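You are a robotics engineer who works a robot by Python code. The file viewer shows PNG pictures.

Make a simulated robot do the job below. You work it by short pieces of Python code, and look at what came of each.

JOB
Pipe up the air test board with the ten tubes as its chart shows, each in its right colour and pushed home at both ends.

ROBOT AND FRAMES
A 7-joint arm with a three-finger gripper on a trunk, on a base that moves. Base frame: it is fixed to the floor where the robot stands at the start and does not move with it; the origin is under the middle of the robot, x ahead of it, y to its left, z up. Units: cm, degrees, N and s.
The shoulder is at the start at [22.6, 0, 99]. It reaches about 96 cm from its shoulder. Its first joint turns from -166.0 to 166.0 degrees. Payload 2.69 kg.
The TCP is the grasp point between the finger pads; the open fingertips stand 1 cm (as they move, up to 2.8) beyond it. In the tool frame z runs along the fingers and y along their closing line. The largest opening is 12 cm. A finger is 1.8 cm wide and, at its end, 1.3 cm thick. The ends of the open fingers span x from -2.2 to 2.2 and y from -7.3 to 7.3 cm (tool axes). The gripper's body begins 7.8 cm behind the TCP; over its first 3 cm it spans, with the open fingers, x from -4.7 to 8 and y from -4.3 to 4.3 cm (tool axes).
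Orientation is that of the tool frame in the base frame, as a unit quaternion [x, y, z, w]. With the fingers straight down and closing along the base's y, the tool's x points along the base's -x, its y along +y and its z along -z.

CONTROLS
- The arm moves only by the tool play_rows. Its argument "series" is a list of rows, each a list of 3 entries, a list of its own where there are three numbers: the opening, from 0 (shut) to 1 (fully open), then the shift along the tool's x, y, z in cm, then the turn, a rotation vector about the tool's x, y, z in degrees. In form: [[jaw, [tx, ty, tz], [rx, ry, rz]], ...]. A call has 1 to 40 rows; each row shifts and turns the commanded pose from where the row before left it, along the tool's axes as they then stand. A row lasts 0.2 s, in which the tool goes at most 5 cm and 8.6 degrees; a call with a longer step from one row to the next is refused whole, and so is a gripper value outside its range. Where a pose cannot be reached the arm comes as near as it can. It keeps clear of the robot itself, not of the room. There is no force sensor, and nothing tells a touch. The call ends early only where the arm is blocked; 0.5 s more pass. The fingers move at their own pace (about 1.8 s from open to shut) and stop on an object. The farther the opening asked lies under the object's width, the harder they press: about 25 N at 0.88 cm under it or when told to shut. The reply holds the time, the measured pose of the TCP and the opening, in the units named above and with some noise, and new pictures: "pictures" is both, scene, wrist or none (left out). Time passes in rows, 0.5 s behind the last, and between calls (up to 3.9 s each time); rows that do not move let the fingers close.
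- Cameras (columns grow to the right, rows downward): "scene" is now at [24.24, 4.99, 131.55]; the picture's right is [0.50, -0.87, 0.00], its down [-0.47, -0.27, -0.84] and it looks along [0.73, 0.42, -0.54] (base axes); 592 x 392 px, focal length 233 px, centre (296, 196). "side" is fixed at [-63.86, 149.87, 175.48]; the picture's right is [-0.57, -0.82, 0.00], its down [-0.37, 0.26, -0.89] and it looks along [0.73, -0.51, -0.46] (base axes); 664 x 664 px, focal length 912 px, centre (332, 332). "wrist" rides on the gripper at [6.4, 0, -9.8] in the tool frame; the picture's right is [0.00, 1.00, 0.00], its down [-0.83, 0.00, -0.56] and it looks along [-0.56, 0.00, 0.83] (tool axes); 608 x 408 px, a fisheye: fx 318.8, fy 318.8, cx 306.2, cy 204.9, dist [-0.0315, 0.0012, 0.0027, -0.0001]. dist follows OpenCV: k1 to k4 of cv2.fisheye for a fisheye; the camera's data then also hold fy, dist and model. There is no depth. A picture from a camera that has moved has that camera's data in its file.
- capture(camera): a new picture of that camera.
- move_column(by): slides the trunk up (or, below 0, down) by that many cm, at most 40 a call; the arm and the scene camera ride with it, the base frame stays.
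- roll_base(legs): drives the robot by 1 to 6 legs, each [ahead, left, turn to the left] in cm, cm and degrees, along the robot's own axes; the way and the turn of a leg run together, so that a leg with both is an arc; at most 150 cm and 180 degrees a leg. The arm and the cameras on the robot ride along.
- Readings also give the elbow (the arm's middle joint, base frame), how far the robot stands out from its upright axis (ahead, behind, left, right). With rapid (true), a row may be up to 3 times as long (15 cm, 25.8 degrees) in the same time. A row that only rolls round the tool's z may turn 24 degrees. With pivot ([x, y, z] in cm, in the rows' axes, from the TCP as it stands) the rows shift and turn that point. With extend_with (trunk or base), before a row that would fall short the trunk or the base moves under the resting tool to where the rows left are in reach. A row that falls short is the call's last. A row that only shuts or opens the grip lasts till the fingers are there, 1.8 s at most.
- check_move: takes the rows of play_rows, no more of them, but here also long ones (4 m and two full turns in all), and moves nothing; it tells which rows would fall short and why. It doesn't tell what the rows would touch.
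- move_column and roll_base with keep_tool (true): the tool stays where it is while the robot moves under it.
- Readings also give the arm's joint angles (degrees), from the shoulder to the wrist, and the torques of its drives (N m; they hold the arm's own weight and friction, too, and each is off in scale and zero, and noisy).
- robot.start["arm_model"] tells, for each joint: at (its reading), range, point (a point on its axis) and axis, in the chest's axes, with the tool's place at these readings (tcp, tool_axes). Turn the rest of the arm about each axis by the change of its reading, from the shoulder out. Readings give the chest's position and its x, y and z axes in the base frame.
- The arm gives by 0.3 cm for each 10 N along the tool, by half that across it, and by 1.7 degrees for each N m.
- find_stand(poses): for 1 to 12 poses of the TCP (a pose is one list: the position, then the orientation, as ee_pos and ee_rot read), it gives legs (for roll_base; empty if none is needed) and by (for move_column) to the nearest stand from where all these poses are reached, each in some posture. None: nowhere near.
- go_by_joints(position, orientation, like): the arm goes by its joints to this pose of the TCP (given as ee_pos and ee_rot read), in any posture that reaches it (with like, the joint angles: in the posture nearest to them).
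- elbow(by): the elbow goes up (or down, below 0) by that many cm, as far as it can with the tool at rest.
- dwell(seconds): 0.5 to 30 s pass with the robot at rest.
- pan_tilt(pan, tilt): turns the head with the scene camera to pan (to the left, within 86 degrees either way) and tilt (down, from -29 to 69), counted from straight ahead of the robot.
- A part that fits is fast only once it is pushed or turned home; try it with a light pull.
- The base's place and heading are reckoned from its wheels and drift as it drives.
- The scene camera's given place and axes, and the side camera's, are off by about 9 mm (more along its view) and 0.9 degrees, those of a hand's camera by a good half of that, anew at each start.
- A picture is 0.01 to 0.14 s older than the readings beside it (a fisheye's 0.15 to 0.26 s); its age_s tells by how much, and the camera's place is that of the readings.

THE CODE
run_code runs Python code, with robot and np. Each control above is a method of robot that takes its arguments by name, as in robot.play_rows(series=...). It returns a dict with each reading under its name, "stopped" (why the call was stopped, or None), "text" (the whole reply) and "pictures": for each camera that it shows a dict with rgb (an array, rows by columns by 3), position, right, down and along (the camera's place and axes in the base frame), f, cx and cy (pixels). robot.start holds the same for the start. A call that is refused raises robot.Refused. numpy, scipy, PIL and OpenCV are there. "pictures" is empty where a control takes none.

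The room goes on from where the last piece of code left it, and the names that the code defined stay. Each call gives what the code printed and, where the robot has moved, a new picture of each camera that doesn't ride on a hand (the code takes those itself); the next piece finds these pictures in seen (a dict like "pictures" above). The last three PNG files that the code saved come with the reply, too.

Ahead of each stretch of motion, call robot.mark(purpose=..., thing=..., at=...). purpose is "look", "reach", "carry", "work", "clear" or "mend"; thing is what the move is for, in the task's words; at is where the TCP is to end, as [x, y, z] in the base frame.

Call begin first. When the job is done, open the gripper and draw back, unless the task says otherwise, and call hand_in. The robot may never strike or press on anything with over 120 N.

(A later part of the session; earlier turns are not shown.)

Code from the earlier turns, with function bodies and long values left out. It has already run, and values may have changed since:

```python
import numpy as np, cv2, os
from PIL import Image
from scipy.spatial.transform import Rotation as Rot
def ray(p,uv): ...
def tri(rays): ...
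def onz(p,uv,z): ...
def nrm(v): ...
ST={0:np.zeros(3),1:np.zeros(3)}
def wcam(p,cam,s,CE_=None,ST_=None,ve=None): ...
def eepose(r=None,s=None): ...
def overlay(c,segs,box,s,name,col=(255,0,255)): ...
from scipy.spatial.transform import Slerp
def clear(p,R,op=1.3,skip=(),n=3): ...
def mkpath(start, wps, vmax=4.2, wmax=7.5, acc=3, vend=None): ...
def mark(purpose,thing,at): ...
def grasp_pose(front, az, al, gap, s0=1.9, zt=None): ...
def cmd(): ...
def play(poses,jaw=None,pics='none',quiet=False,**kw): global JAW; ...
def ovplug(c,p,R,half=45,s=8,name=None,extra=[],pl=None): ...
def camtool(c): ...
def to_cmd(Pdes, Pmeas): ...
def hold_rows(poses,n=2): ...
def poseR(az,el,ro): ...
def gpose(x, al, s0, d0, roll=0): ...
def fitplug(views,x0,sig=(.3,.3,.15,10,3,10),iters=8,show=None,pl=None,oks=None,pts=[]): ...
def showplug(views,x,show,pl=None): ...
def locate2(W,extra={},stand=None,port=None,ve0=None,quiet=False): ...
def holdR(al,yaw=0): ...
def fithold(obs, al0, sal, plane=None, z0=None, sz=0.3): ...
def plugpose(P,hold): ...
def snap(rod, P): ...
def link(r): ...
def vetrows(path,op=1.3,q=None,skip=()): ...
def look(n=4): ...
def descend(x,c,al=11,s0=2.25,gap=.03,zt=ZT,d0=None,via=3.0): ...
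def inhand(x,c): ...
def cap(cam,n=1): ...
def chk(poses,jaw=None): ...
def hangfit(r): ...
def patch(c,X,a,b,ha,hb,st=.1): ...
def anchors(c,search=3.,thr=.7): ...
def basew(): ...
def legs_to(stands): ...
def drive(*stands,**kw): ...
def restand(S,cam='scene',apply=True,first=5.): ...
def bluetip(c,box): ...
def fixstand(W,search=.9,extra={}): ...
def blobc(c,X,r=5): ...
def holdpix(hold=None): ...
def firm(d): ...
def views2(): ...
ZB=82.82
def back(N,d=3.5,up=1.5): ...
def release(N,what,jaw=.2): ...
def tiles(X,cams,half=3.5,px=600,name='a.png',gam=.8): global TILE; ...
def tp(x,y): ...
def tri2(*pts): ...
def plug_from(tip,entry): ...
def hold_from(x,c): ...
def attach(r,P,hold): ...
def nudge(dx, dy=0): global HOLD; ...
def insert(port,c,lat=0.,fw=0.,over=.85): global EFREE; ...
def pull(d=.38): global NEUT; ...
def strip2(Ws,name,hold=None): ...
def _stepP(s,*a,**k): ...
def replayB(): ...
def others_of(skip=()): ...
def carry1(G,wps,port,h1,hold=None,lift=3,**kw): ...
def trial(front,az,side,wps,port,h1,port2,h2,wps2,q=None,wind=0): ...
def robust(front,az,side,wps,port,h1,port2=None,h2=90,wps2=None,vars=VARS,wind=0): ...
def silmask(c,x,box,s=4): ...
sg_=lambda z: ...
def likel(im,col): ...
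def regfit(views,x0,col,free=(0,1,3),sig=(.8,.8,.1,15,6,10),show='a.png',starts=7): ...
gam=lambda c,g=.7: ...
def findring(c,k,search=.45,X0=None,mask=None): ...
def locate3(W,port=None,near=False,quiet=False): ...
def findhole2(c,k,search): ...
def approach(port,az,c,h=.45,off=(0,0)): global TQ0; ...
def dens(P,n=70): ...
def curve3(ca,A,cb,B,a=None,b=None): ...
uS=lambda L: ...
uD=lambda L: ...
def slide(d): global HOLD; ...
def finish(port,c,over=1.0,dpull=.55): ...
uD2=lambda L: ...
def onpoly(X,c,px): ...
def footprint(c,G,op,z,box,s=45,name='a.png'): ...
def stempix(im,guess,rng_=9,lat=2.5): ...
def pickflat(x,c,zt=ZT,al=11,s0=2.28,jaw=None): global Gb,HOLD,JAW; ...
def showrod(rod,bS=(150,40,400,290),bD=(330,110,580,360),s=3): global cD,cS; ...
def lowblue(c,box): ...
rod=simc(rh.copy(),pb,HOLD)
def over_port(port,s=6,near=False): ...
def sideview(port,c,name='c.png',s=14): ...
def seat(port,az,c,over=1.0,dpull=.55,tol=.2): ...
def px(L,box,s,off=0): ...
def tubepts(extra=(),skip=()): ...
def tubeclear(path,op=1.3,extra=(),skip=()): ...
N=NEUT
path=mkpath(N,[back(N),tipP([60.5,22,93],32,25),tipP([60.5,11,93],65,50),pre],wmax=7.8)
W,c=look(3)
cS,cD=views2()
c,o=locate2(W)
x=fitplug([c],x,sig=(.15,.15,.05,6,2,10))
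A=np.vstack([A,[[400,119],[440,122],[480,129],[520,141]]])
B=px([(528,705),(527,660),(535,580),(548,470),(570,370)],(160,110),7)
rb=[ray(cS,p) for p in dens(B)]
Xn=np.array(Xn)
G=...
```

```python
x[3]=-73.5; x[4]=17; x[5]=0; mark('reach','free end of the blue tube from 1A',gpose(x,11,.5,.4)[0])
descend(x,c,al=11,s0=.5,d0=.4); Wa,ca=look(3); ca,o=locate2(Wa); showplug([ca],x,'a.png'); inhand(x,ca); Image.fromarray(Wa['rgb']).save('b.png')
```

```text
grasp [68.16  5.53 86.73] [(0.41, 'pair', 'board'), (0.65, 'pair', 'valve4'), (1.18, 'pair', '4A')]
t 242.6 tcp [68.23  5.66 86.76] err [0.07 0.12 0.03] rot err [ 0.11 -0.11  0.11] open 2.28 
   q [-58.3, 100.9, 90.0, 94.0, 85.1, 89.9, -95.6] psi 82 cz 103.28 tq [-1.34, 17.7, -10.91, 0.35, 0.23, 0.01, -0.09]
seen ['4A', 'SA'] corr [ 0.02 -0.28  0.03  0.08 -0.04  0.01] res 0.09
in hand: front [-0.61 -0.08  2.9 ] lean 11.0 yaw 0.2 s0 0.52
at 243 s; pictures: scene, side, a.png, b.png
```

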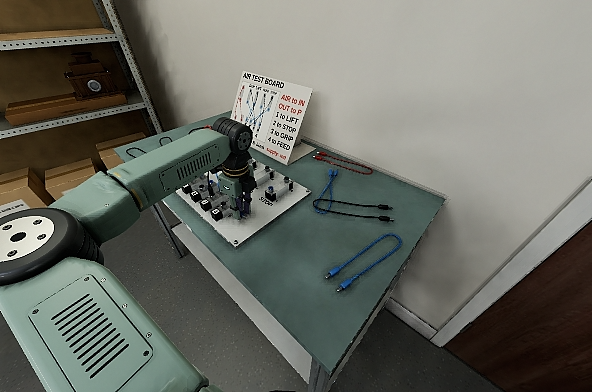

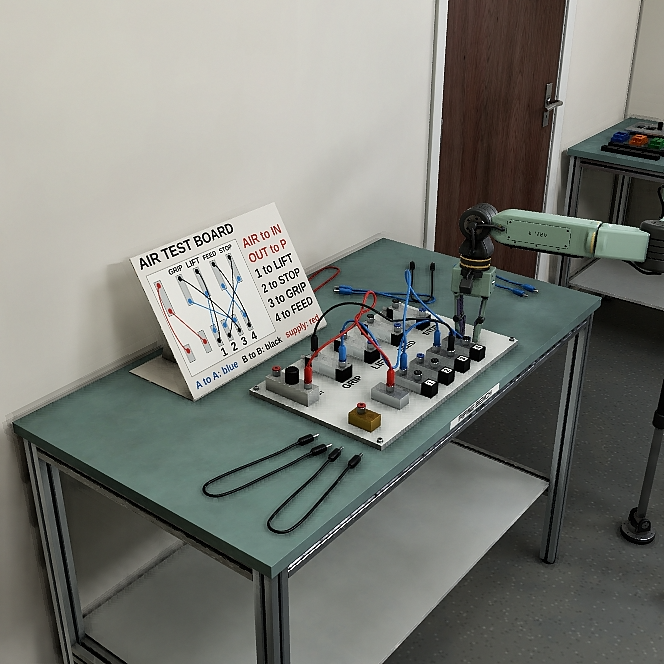

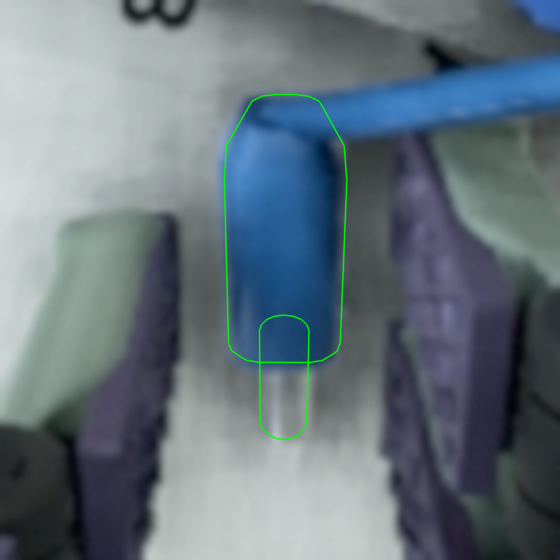

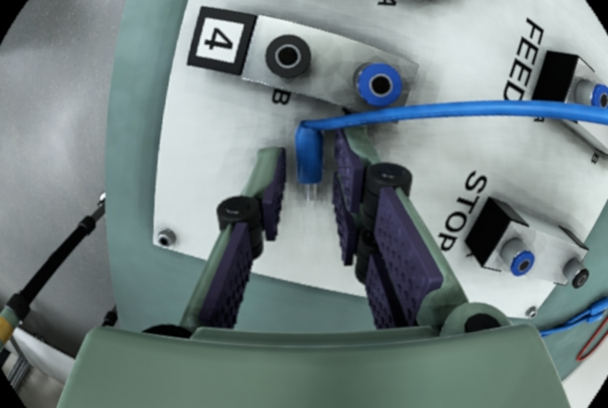

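```python
h0=hold_from(x,ca); P0=camtool(ca); C0=cmd()
def tool_for(xp,h): Rp=poseR(*xp[3:]); R=Rp@h[1].T; return np.array(xp[:3])-R@h[0],R
x2=np.array([72.3,1.8,ZB+.68,-112,12,0]); G2=tool_for(x2,h0); Gc=(G2[0]+C0[0]-P0[0],G2[1]); print(clear(*G2,op=1.3))
mid=tool_for([69.6,3.5,ZB+1.2,-88,15,0],h0); path=mkpath(C0,[mid,Gc],vmax=2.5,wmax=6); vetrows(path); 
mark('carry','free end of the blue tube from 1A, clear of valve 4',Gc[0]); play([C0],0); play(hold_rows(path),0); Wb,cb=look(3); cb,o=locate2(Wb); Image.fromarray(Wb['rgb']).save('b.png'); showplug([cb],x2,'a.png')
```

```text
[(0.4, 'pair', 'board'), (1.4, 'pair', 'table'), (3.94, 'links', 'cylS')]
  end q [-54.  98.  88.  93.  83.  91. -61.] psi 85 min margin 23.2 max step 5 arm (18.8, '4B') err 0.01
  rows 10 hand ((0.5, 'pair', 'board'), 9) psi [82, 82, 83, 83, 84, 84, 85, 85, 85, 85]
t 243.4 tcp [68.24  5.65 86.73] err [ 0.08  0.12 -0.  ] rot err [ 0.11 -0.11  0.11] open 1.32 
   q [-58.3, 100.8, 90.0, 94.0, 85.1, 89.9, -95.6] psi 82 cz 103.28 tq [-0.63, 17.82, -11.65, -1.26, 0.35, -0.02, -0.15]
t 245.9 tcp [72.54  2.07 86.55] err [-0.03  0.02  0.05] rot err [0.28 0.19 0.25] open 1.32 
   q [-53.4, 98.6, 88.2, 92.4, 82.5, 91.1, -60.4] psi 85 cz 103.29 tq [0.21, 16.17, -10.31, 0.56, -0.35, -0.54, -0.24]
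seen ['SA'] corr [-0.08 -0.35 -0.06  0.06 -0.01 -0.04] res 0.06
at 246 s; pictures: scene, side, b.png, a.png
```

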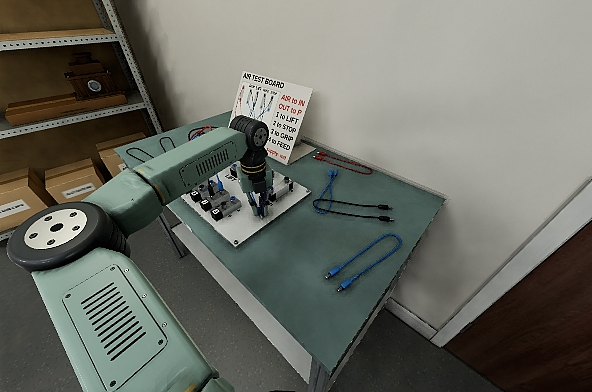

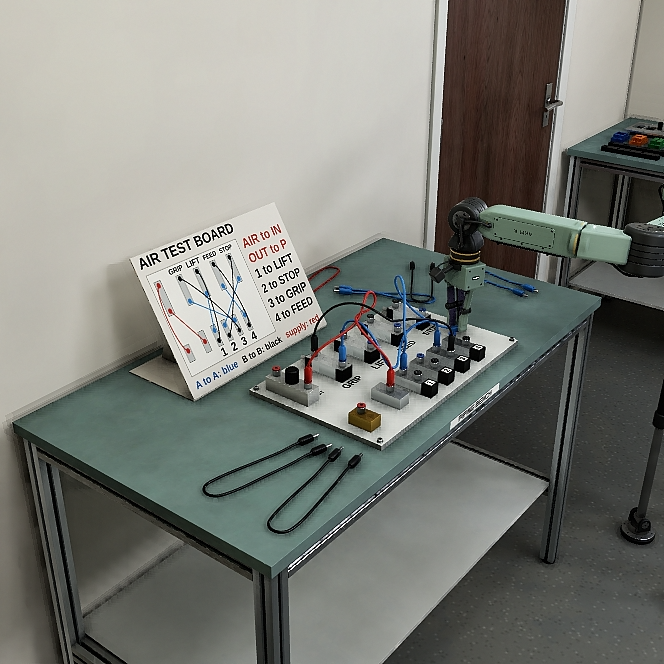

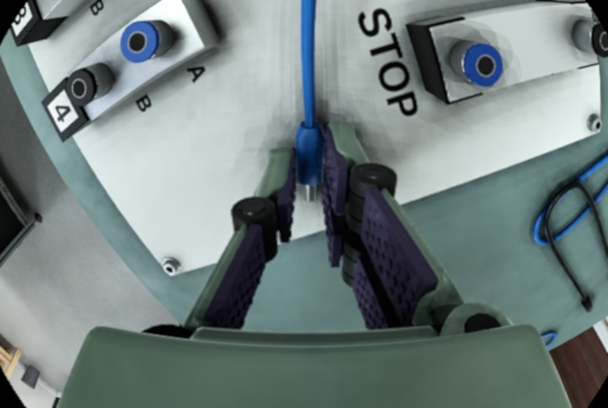

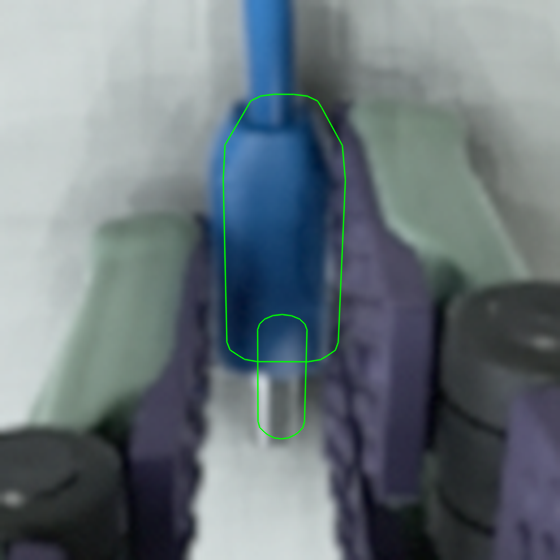

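```python
mark('reach','free end of the blue tube from 1A',gpose(x2,11,2.3,.45)[0]); play([cmd()],.19,quiet=True); Wa,ca=look(3); ca,o=locate2(Wa); cS,cD=views2()
xa=regfit([ca],[72.25,1.7,ZB+.62,-112,6,0],'blue',free=(0,1,3,4),sig=(.3,.3,.1,6,6,10),show=None); xa=fitplug([ca],xa,sig=(.15,.15,.02,5,5,10),show='a.png'); inhand(xa,ca)
tiles(np.array([72.8,3,84.]),[ca,cD,cS],half=4,px=540,name='b.png')
```

```text
seen ['SA'] corr [ 0.   -0.09 -0.05  0.03  0.01 -0.01] res 0.03
region fit [  71.98    1.83   83.44 -109.52   11.37    0.  ] score -57.5
plug [  71.84    1.86   83.44 -110.59   11.12    2.31] +- [0.05 0.08 0.02 1.8  4.55 4.48]
in hand: front [-0.69 -0.46  2.87] lean 10.2 yaw 1.7 s0 0.59
at 247 s; pictures: scene, side, a.png, b.png
```

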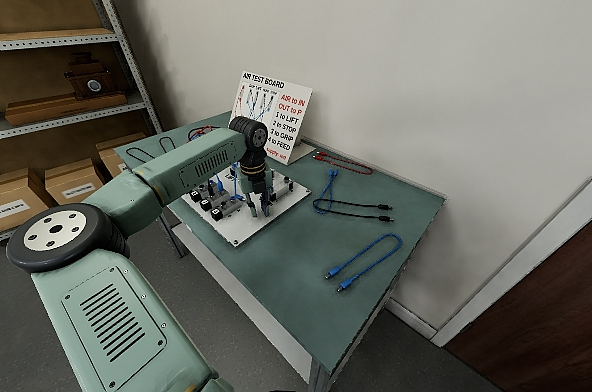

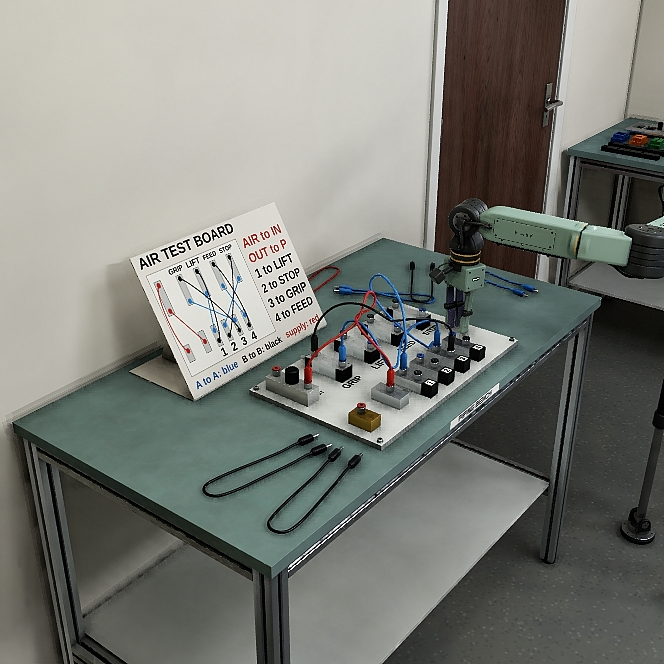

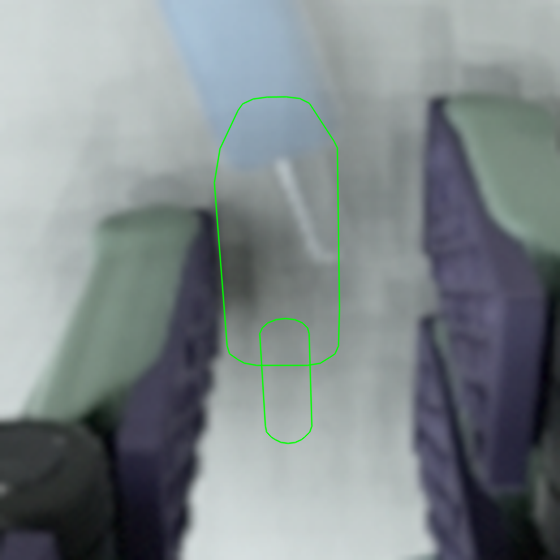

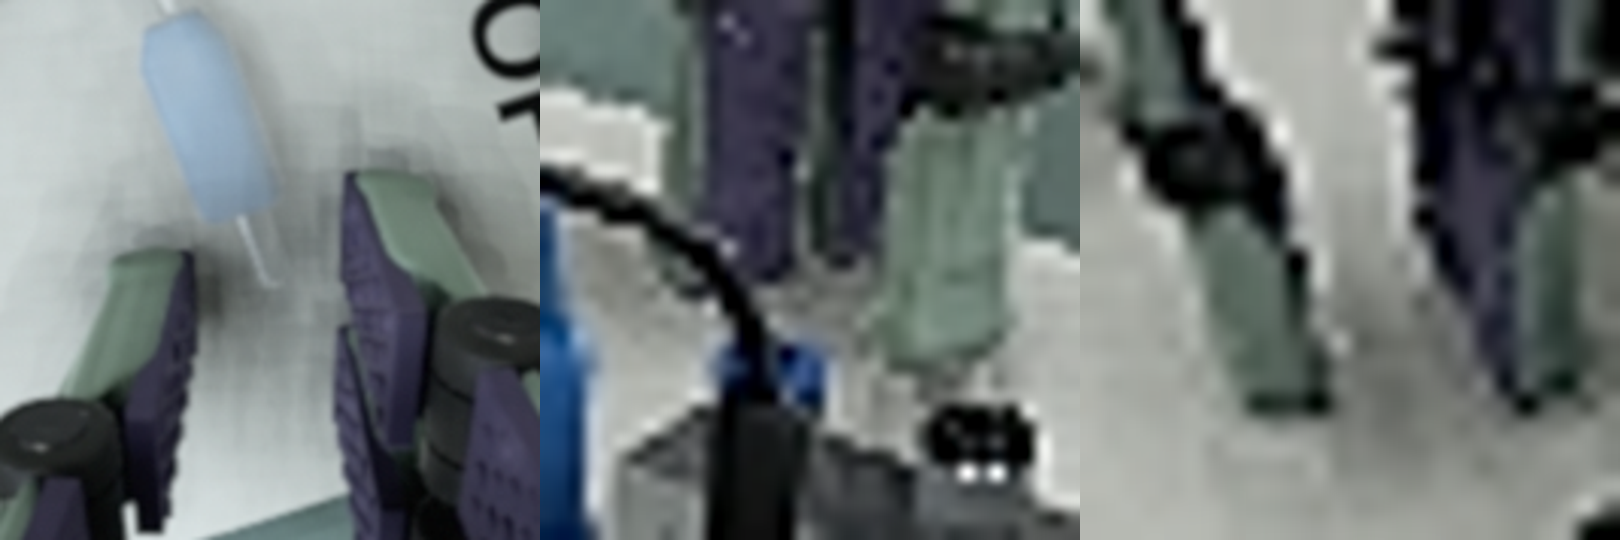

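```python
Wa,ca=look(3); ca,o=locate2(Wa); cS,cD=views2(); Image.fromarray(Wa['rgb']).save('b.png')
A=overlay(gam(cS),[],(160,110,280,230),7,None); B=overlay(gam(cD),[],(360,255,480,375),7,None)
Image.fromarray(np.hstack([A,B])).save('a.png')
```

```text
seen ['SA'] corr [-0.   -0.1  -0.05  0.03  0.01 -0.02] res 0.03
at 247 s; pictures: b.png, a.png
```

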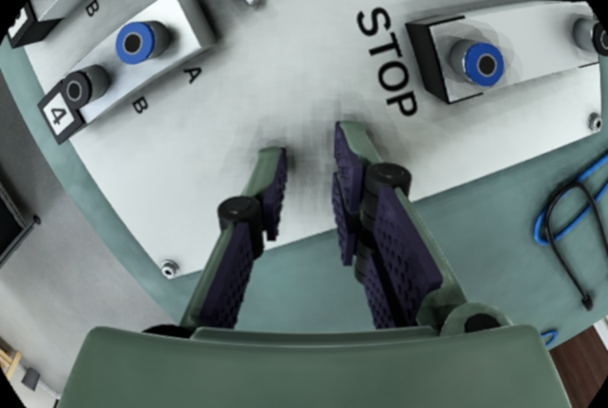

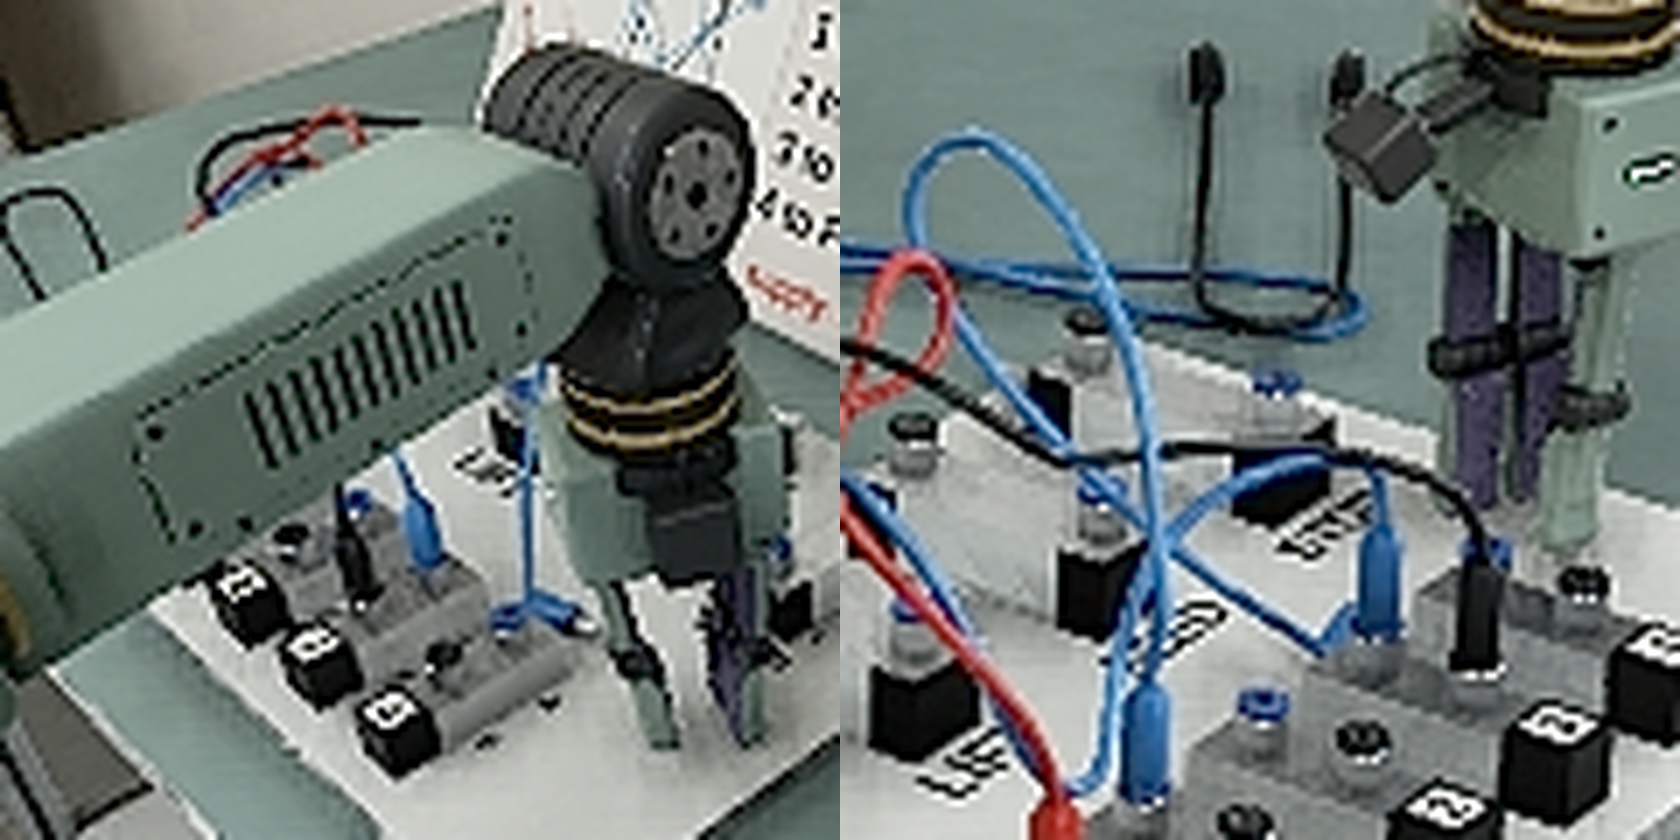

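```python
cS,cD=wcam(cap('scene',6),'scene',max(ST)),wcam(cap('side',6),'side',0)
X0=onz(cS,px([(555,612)],(160,110),7)[0],ZB+.62); print(X0)
tiles(X0,[cS,cD],half=5,px=800,name='a.png')
A=px([(545,365),(530,420),(527,480),(527,540),(527,595)],(160,110),7); B=px([(1155,670),(1158,520),(1140,380),(1100,270),(1040,170),(975,135),(925,165),(912,230),(965,325),(1060,440),(1170,550),(1250,605),(1320,652)],(360,255),7,840)
rb=[ray(cD,p) for p in dens(B[7:])]
for p in A:
    ra=ray(cS,p); best=min(rb,key=lambda r:abs(np.cross(ra[1],r[1])@(r[0]-ra[0]))/np.linalg.norm(np.cross(ra[1],r[1]))); print(np.round(tri([ra,best])[0],1))
```

```text
[72.87 13.1  83.44]
[78.9 19.9 91.4]
[77.1 19.2 89.5]
[75.5 17.8 87.4]
[73.9 16.2 85.5]
[72.5 14.6 83.9]
at 247 s; pictures: a.png
```

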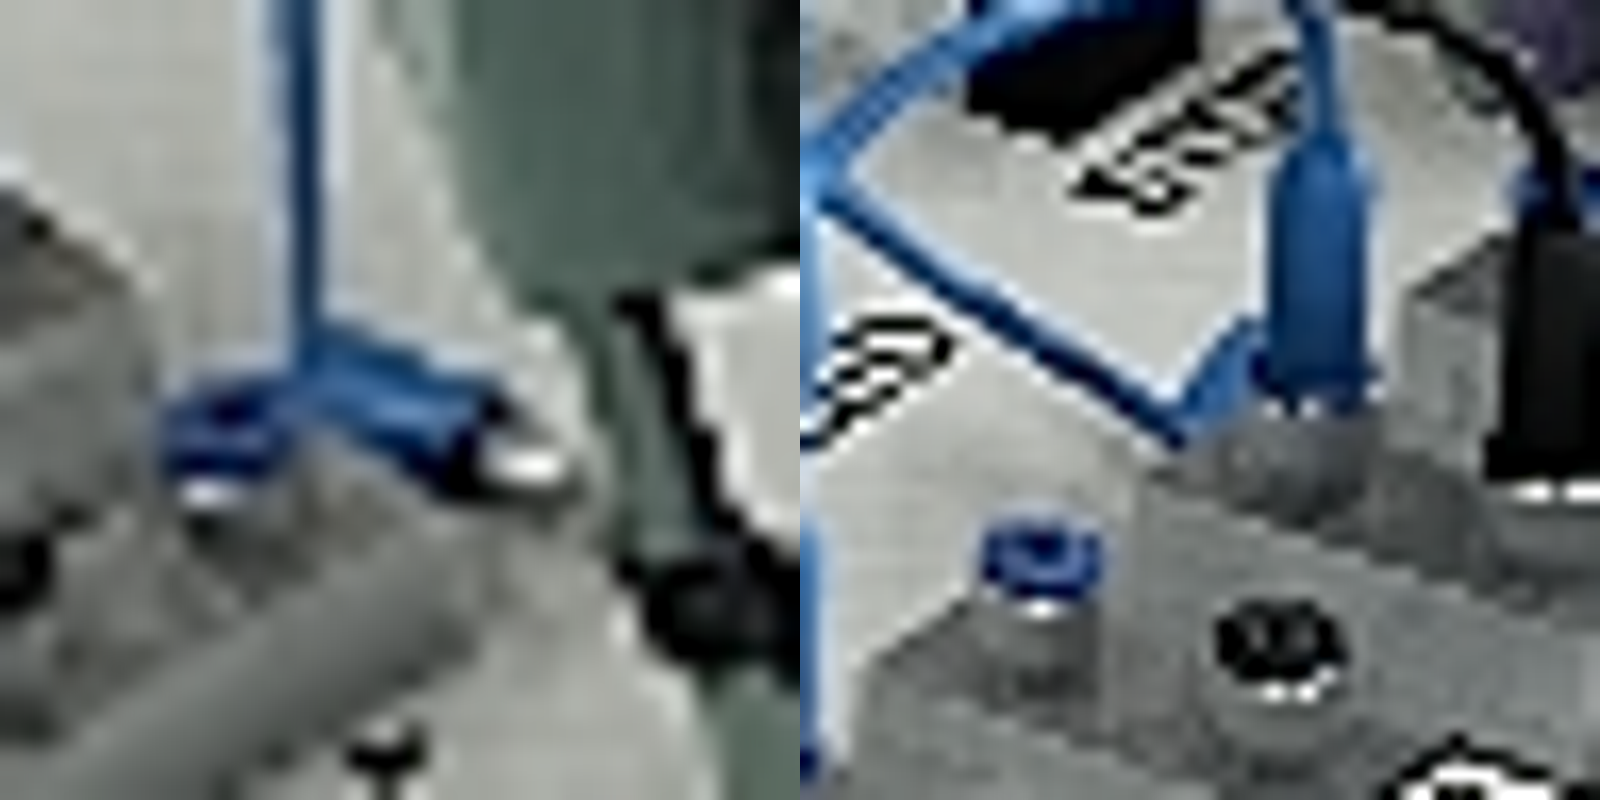

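```python
x=regfit([cS],[73.5,11.9,ZB+.62,-62,0,0],'blue',show='a.png'); Rp=poseR(*x[3:]); rear=x[:3]-Rp[:,0]*2.85; print('rear',rear)
Xn=np.array([rear,[73.9,16.2,85.5],[75.5,17.8,87.4],[77.1,19.2,89.5],[78.9,19.9,91.4]])
def straddle(rear,hd,al,op,gap1=.25,zt=ZB):
    # open hand with the kink's apex gap1+0.5 from the single finger and 0.55 behind the fingers' middle
    a=np.array([np.cos(np.radians(hd+180)),np.sin(np.radians(hd+180)),0]); G=grasp_pose(rear+a*2.85,hd+180,al,.03,2.3,zt); return G[0]+G[1][:,1]*(op/2-.62-gap1),G[1]
for hd in(80,85,90,95):
    op=3.4; G=straddle(rear,hd,11,op); T=(dens(Xn,60)-G[0])@G[1]; m=T[:,0]<2.45; S=(np.array([x[:3]+Rp[:,0]*s for s in np.linspace(-2.2,1.5,38)])-G[0])@G[1]; r=np.where(np.linspace(-2.2,1.5,38)<=0,.62,.28); k=S[:,0]>-2.4
    print(hd,clear(*G,op=op),'tube y %.2f plug y %.2f..%.2f'%(T[m,1].max()+.25,(S[k,1]-r[k]).min(),(S[k,1]+r[k]).max())); tubeclear([G],op)
```

```text
region fit [ 73.28  12.61  83.44 -58.49   0.     0.  ] score 9.2
rear [71.79 15.04 83.44]
80 [(-0.62, 'links', '3Aplug'), (-0.44, 'single', 'valve3'), (0.03, 'pair', 'board')] tube y 1.96 plug y -1.10..1.92
  tubes {'R1': (6.3, 0, 'cam'), 'GA': (0.3, 0, 'links'), 'GB': (1.1, 0, 'box')}
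85 [(-0.61, 'links', '3Aplug'), (-0.27, 'single', 'valve3'), (0.03, 'pair', 'board')] tube y 2.45 plug y -1.14..1.48
  tubes {'R1': (6.4, 0, 'cam'), 'GA': (0.1, 0, 'links'), 'GB': (0.9, 0, 'box')}
90 [(-0.33, 'links', '3Aplug'), (-0.16, 'single', 'valve3'), (0.03, 'pair', 'board')] tube y 2.99 plug y -1.19..1.20
  tubes {'R1': (6.7, 0, 'cam'), 'GA': (0.3, 0, 'cam'), 'GB': (0.7, 0, 'box')}
95 [(-0.08, 'single', 'valve3'), (-0.05, 'links', '3Aplug'), (0.03, 'pair', 'board')] tube y 3.78 plug y -1.24..0.98
  tubes {'R1': (7.2, 0, 'cam'), 'GA': (0.2, 0, 'cam'), 'GB': (0.3, 0, 'cam')}
at 247 s; pictures: a.png
```

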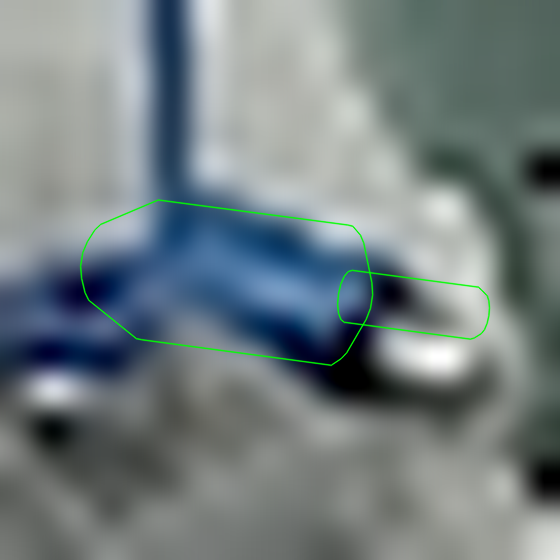

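```python
rear=np.array([72.5,14.2,83.45]); G=straddle(rear,85,8,3.4); pre=(G[0]-G[1][:,2]*7.5,G[1]); C=cmd()
path=mkpath(C,[((C[0]+pre[0])/2+[0.5,-2.5,1.5],Slerp([0,1],Rot.from_matrix([C[1],pre[1]]))(.45).as_matrix()),pre]); vetrows(path,3.4)
Xt=np.array([rear,[73.9,16.2,85.5],[75.5,17.8,87.4],[77.1,19.2,89.5],[78.9,19.9,91.4],[81,21,95],[80,22,99],[77,24,100],[72,27,98],[69.5,29,93]]); tubeclear(path,3.4,[Xt])
mark('mend','free end of the blue tube from 1A',G[0]); play(hold_rows(path),.285)
W,c=look(3); c,o=locate2(W); cS,cD=views2(); Image.fromarray(W['rgb']).save('b.png')
x=regfit([c],[73.5,11.8,ZB+.62,-65,0,0],'blue',show=None); x=fitplug([c],x,sig=(.15,.15,.05,6,4,10),show='a.png')
```

```text
end q [-33. 102.  90.  37.  78. 105. -44.] psi 87 min margin 9.6 max step 13 arm (19.3, '4A') err 0.02
  rows 7 hand ((1.15, 'pair', 'board'), 0) psi [85, 85, 86, 86, 87, 87, 87]
  tubes {'R1': (6.6, 6, 'cam'), 'GA': (1.8, 6, 'single'), 'GB': (3.7, 6, 'links'), 'x0': (1.0, 6, 'cam')}
t 248.9 tcp [73.53 15.01 93.59] err [ 0.04 -0.07 -0.11] rot err [-0.05 -0.01  0.17] open 3.44 
   q [-32.7, 101.8, 89.9, 36.5, 77.4, 105.3, -43.9] psi 86 cz 103.28 tq [-0.85, 24.15, -6.77, 0.68, 0.01, -0.01, -0.22]
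seen ['FA'] corr [ 0.07 -0.22 -0.08  0.09  0.05 -0.02] res 0.09
region fit [ 72.78  11.64  83.44 -77.88   0.     0.  ] score 57.3
plug [ 72.77  11.61  83.44 -76.82   0.04  -9.65] +- [0.04 0.07 0.05 1.51 3.81 3.35]
at 249 s; pictures: scene, side, b.png, a.png
```

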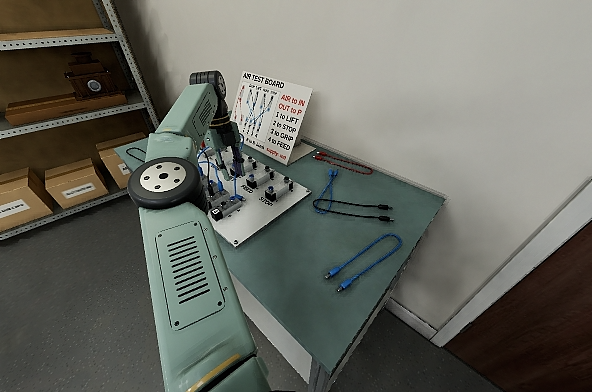

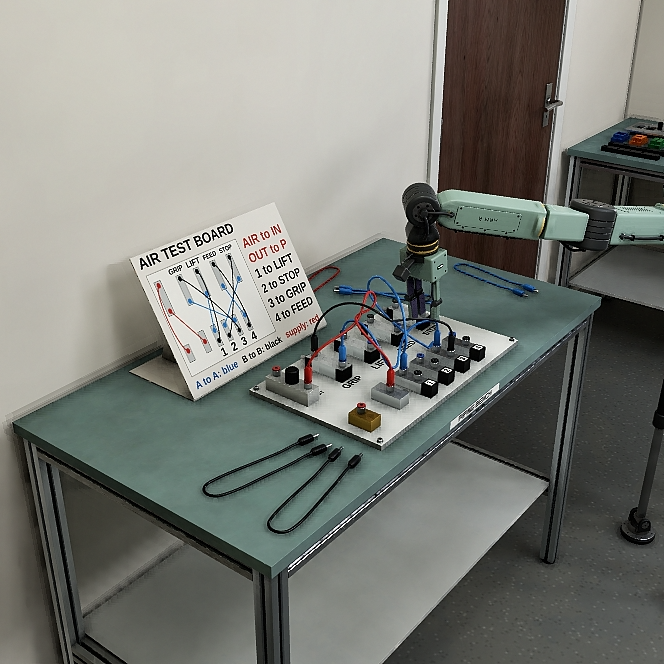

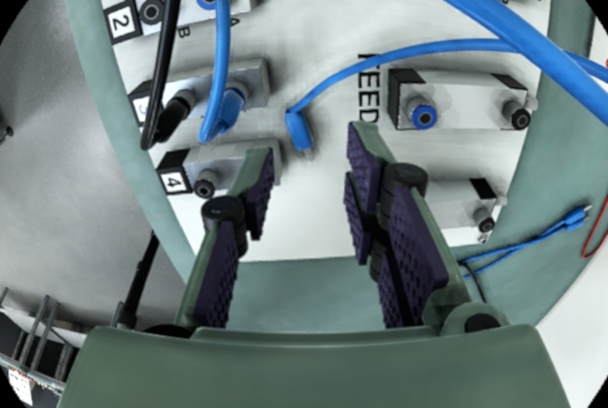

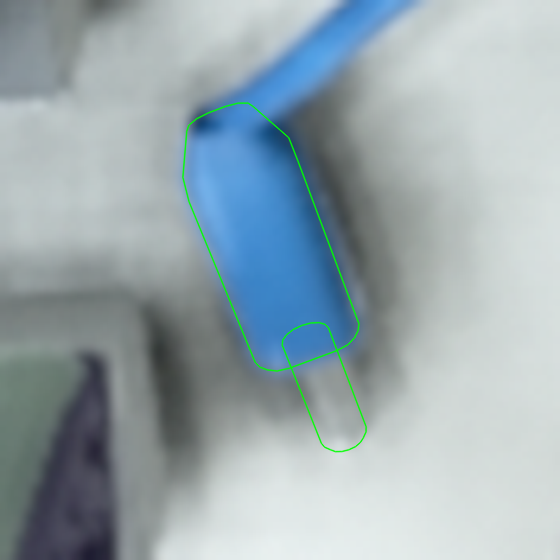

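```python
x[4:]=0; Rp=poseR(*x[3:]); rear=x[:3]-Rp[:,0]*2.85; print('rear',rear)
A=np.array([[292,110],[305,99],[320,88],[345,73],[375,60],[420,48],[470,44]],float)
tiles(np.array([75,17,86.]),[c,cD,cS],half=7,px=560,name='b.png')
B=px([(912,230),(965,325),(1060,440),(1170,550),(1250,605),(1320,652)],(360,255),7,840); rb=[ray(cD,p) for p in dens(B)]; Xn=[rear]
for p in A[1:]:
    ra=ray(c,p); best=min(rb,key=lambda r:abs(np.cross(ra[1],r[1])@(r[0]-ra[0]))/np.linalg.norm(np.cross(ra[1],r[1]))); Xn.append(tri([ra,best])[0])
Xn=np.array(Xn); print(np.round(Xn,1))
for hd,al in[(75,8),(80,8),(85,8),(80,4),(85,4)]:
    op=3.2; G=straddle(rear,hd,al,op,.12); T=(dens(Xn,60)-G[0])@G[1]; m=T[:,0]<2.45; S=(np.array([x[:3]+Rp[:,0]*s for s in np.linspace(-2.2,1.5,38)])-G[0])@G[1]; r=np.where(np.linspace(-2.2,1.5,38)<=0,.62,.28); k=S[:,0]>-2.4
    print(hd,al,clear(*G,op=op,n=4),'tube y %.2f plug y %.2f..%.2f'%(T[m,1].max()+.25,(S[k,1]-r[k]).min(),(S[k,1]+r[k]).max()))
G=straddle(rear,80,8,3.2,.12); footprint(c,G,3.2,85.6,(67,78,8,20),s=70)
```

```text
rear [72.12 14.39 83.44]
[[72.1 14.4 83.4]
 [73.3 15.8 85.1]
 [74.2 16.9 86.2]
 [75.5 18.2 87.7]
 [76.8 19.4 89.5]
 [78.1 20.5 91.4]
 [79.5 21.2 93.2]]
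75 8 [(0.03, 'pair', 'board'), (0.1, 'single', 'valve3'), (0.13, 'links', '3Aplug'), (0.94, 'single', '3A')] tube y 0.25 plug y -1.25..1.03
80 8 [(0.03, 'pair', 'board'), (0.14, 'links', '3Aplug'), (0.23, 'single', 'valve3'), (0.97, 'single', '3A')] tube y 0.53 plug y -1.30..0.80
85 8 [(0.03, 'pair', 'board'), (0.26, 'links', '3Aplug'), (0.39, 'single', 'valve3'), (0.97, 'single', 'valve4')] tube y 0.83 plug y -1.36..0.57
80 4 [(0.03, 'pair', 'board'), (0.4, 'single', 'valve3'), (0.52, 'links', '3Aplug'), (1.03, 'pair', 'table')] tube y 0.43 plug y -1.30..0.80
85 4 [(0.03, 'pair', 'board'), (0.57, 'single', 'valve3'), (0.7, 'links', '3Aplug'), (0.97, 'single', 'valve4')] tube y 0.72 plug y -1.36..0.57
at 249 s; pictures: b.png, a.png
```

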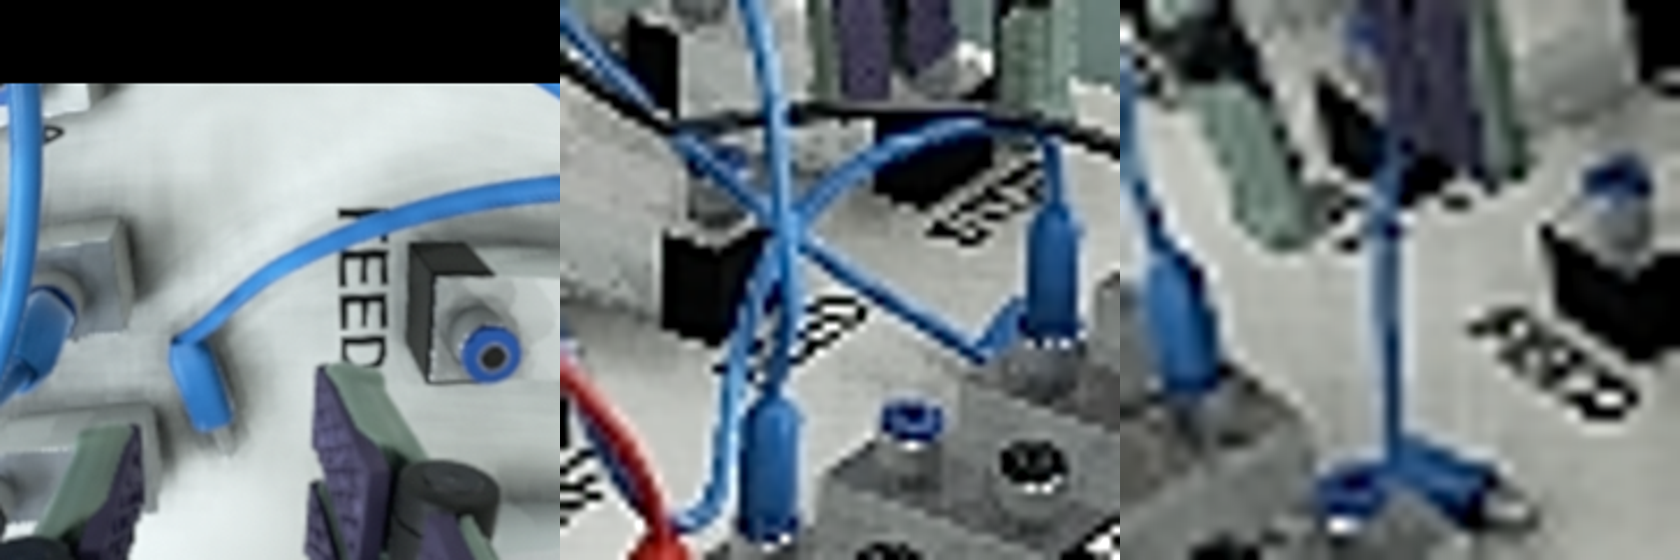

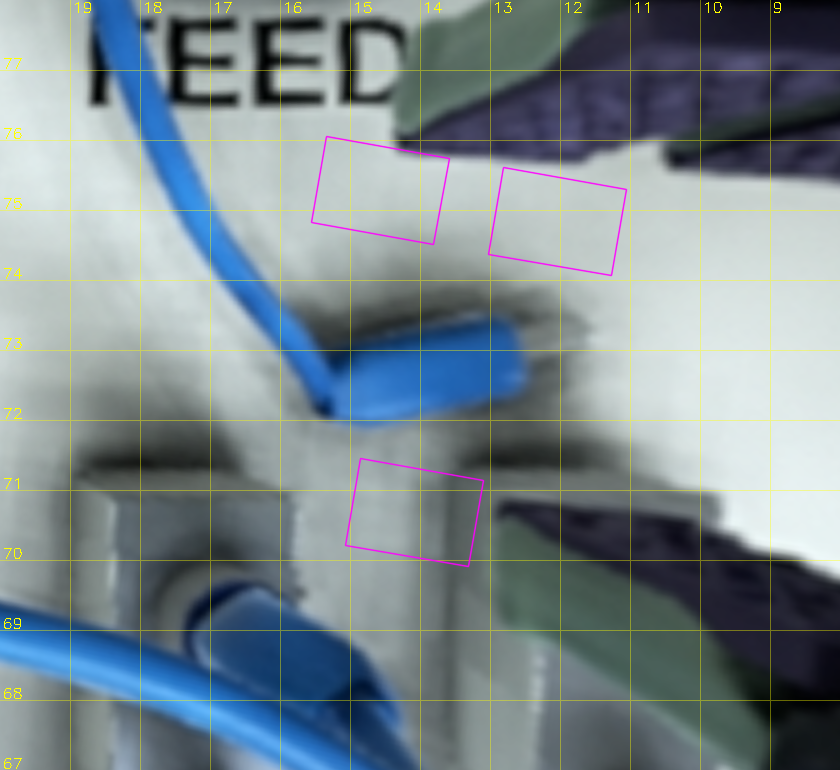

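```python
G=straddle(rear+[0,.05,0],83,9,3.0,.15); print(clear(*G,op=3.0,n=4)); Gc=to_cmd(G,camtool(c)); Gc[0][2]=G[0][2]; Gc=(Gc[0],G[1])
mark('reach','free end of the blue tube from 1A',Gc[0])
play(hold_rows(mkpath(cmd(),[(Gc[0]-Gc[1][:,2]*3.5,Gc[1]),Gc],vmax=2.4,vend=7)),.25)
Wa,ca=look(3); ca,o=locate2(Wa); Image.fromarray(Wa['rgb']).save('b.png'); showplug([ca],x,'a.png'); inhand(x,ca)
```

```text
[(0.03, 'links', '3Aplug'), (0.03, 'pair', 'board'), (0.24, 'single', 'valve3'), (0.9, 'single', '3A')]
t 251.0 tcp [72.81 14.27 86.46] err [-0.05  0.09  0.16] rot err [0.12 0.29 0.04] open 3.03 
   q [-38.0, 96.3, 91.1, 47.1, 78.3, 99.5, -46.5] psi 86 cz 103.28 tq [-0.47, 23.87, -7.54, 0.04, -0.2, 0.13, -0.15]
seen ['FA'] corr [ 0.06 -0.23 -0.05  0.05  0.03 -0.03] res 0.06
in hand: front [-2.41  0.25  3.12] lean 8.0 yaw 20.5 s0 2.32
at 251 s; pictures: scene, side, b.png, a.png
```

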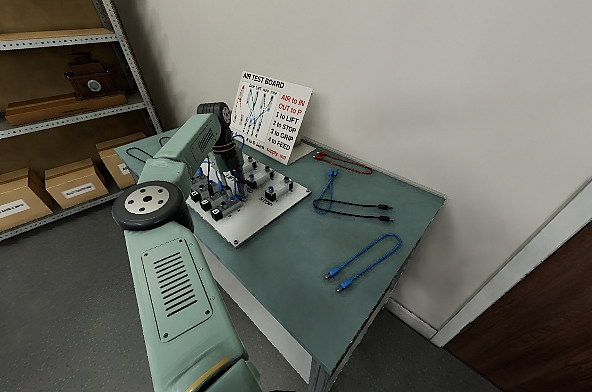

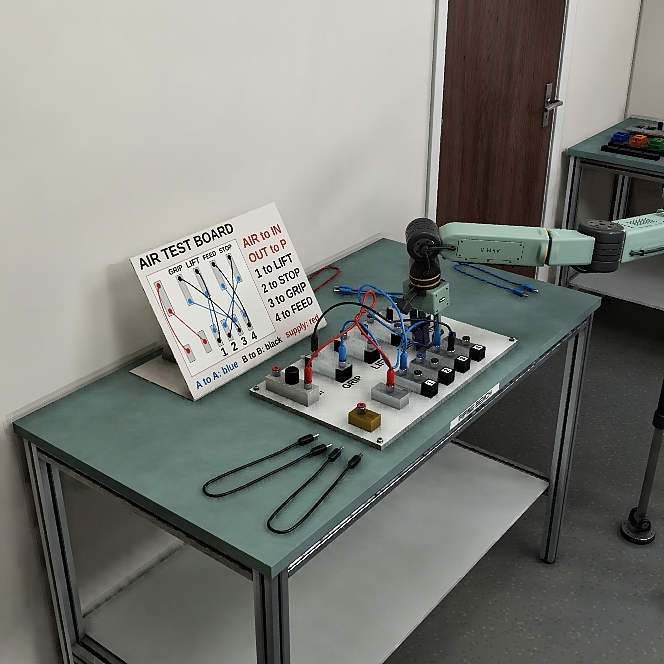

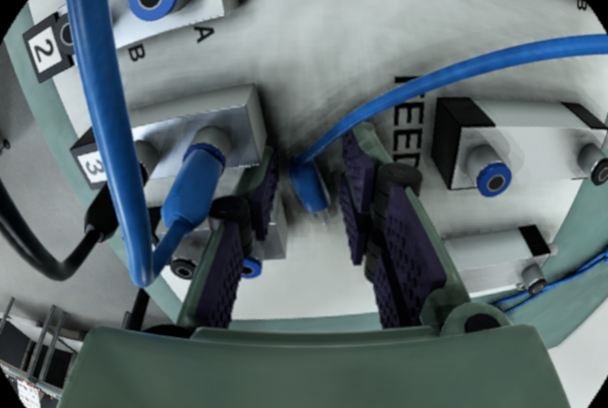

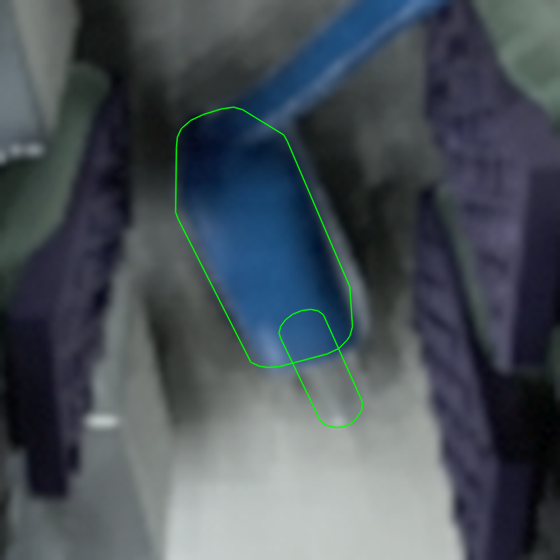

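```python
C=cmd(); play([C,C],[.16,0]); Wb,cb=look(4); cb,o=locate2(Wb); Gb=cmd(); Image.fromarray(Wb['rgb']).save('b.png')
P=camtool(cb); hs=(np.array([-2.35,-.1,3.15]),holdR(8.5,0)); ob=stempix(cb['rgb'],holdpix(hs)['front']); print(ob,holdpix(hs)); Image.fromarray(ovplug(gam(cb),*plugpose(P,hs),55,7)).save('a.png')
```

```text
t 252.3 tcp [72.96 14.25 86.35] err [0.09 0.07 0.05] rot err [ 0.24 -0.11  0.1 ] open 1.32 
   q [-37.3, 96.3, 91.3, 46.1, 78.3, 100.0, -46.0] psi 86 cz 103.28 tq [-1.04, 23.88, -7.56, 0.44, -0.09, 0.14, -0.16]
seen ['FA'] corr [ 0.05 -0.2  -0.04  0.05  0.02 -0.03] res 0.05
{'front': array([306.99, 212.66]), 'tip': array([306.99, 226.41])} {'tip': array([308.37, 224.27]), 'front': array([308.61, 209.66]), 'rim': array([309.12, 159.3 ])}
at 252 s; pictures: scene, side, b.png, a.png
```

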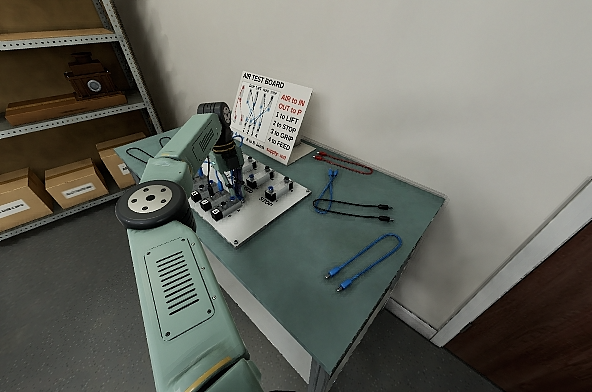

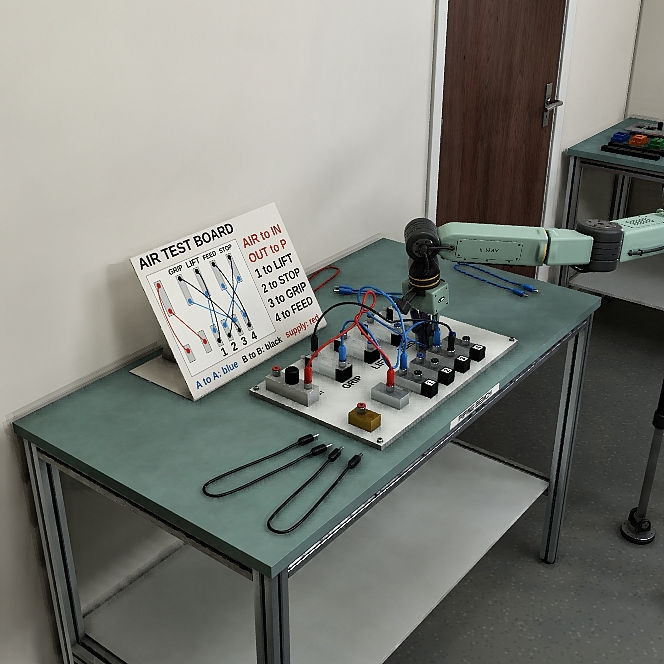

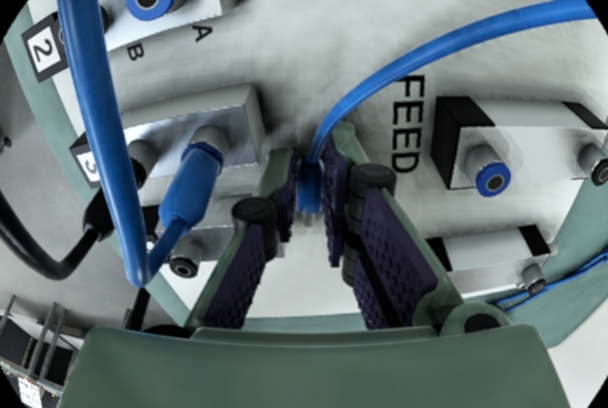

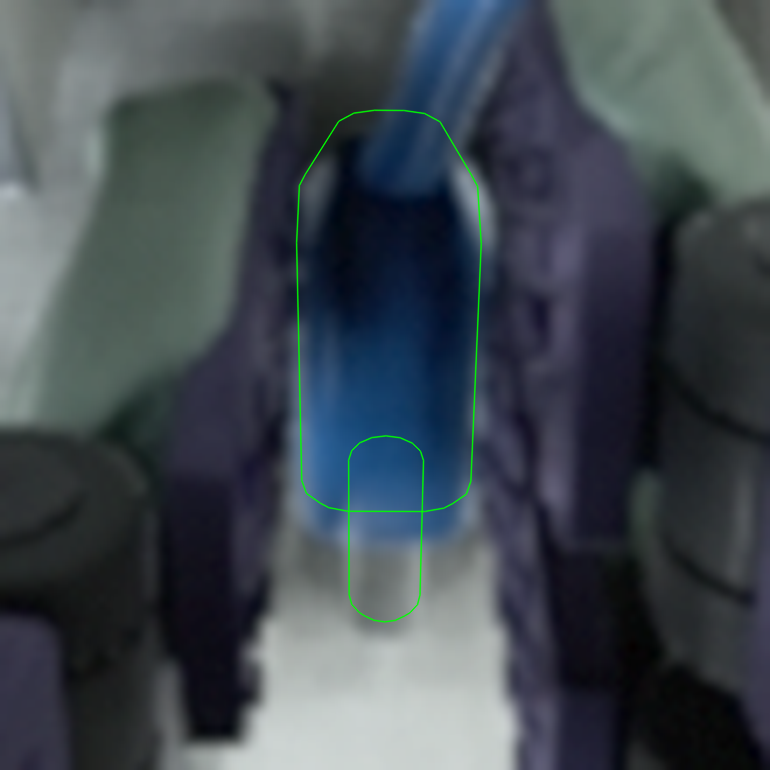

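```python
Pz=(np.r_[P[0][:2],(P[0][2]+eepose()[0][2]+Gb[0][2])/3],P[1])
HOLD=fithold({'front':np.array([308.5,214.2]),'tip':np.array([308.3,228.2]),'rim':np.array([309.,163.7])},9,1.5,plane=(Pz,ZB+.62,.1))
r=rod.copy(); r.log=[]; Q=plugpose(Gb,HOLD); K=snap(r,Q); Qk=(Q[0],Q[1]@K)
# the kink: turn the last joint's rest angle so that the tube leaves the plug as seen
d=-nrm(np.array([.42,.62,.66])); ax=np.cross(d,Q[1][:,0]); ang=np.arcsin(np.linalg.norm(ax))
r.Q0[-1]=r.Q0[-1]@Rot.from_rotvec(Qk[1].T@nrm(ax)*ang*1.0).as_matrix()
r.follow([Qk],2,settle=80,others=others_of()); hK=(HOLD[0],HOLD[1]@K); print(np.degrees(ang),link(r)); showrod(r,(150,90,300,240),(340,240,490,390),5)
```

```text
hold [-2.65 -0.1   3.2   7.47  0.01] +- [0.07 0.01 0.1  0.7  0.32] res [ 0.05 -1.23 -0.03  0.37 -0.02  0.71 -1.02  0.    0.82]
49.467875159742206 (-75, 26)
free end front [72.4 11.1 83.6] az -97 el -1
at 252 s; pictures: a.png
```

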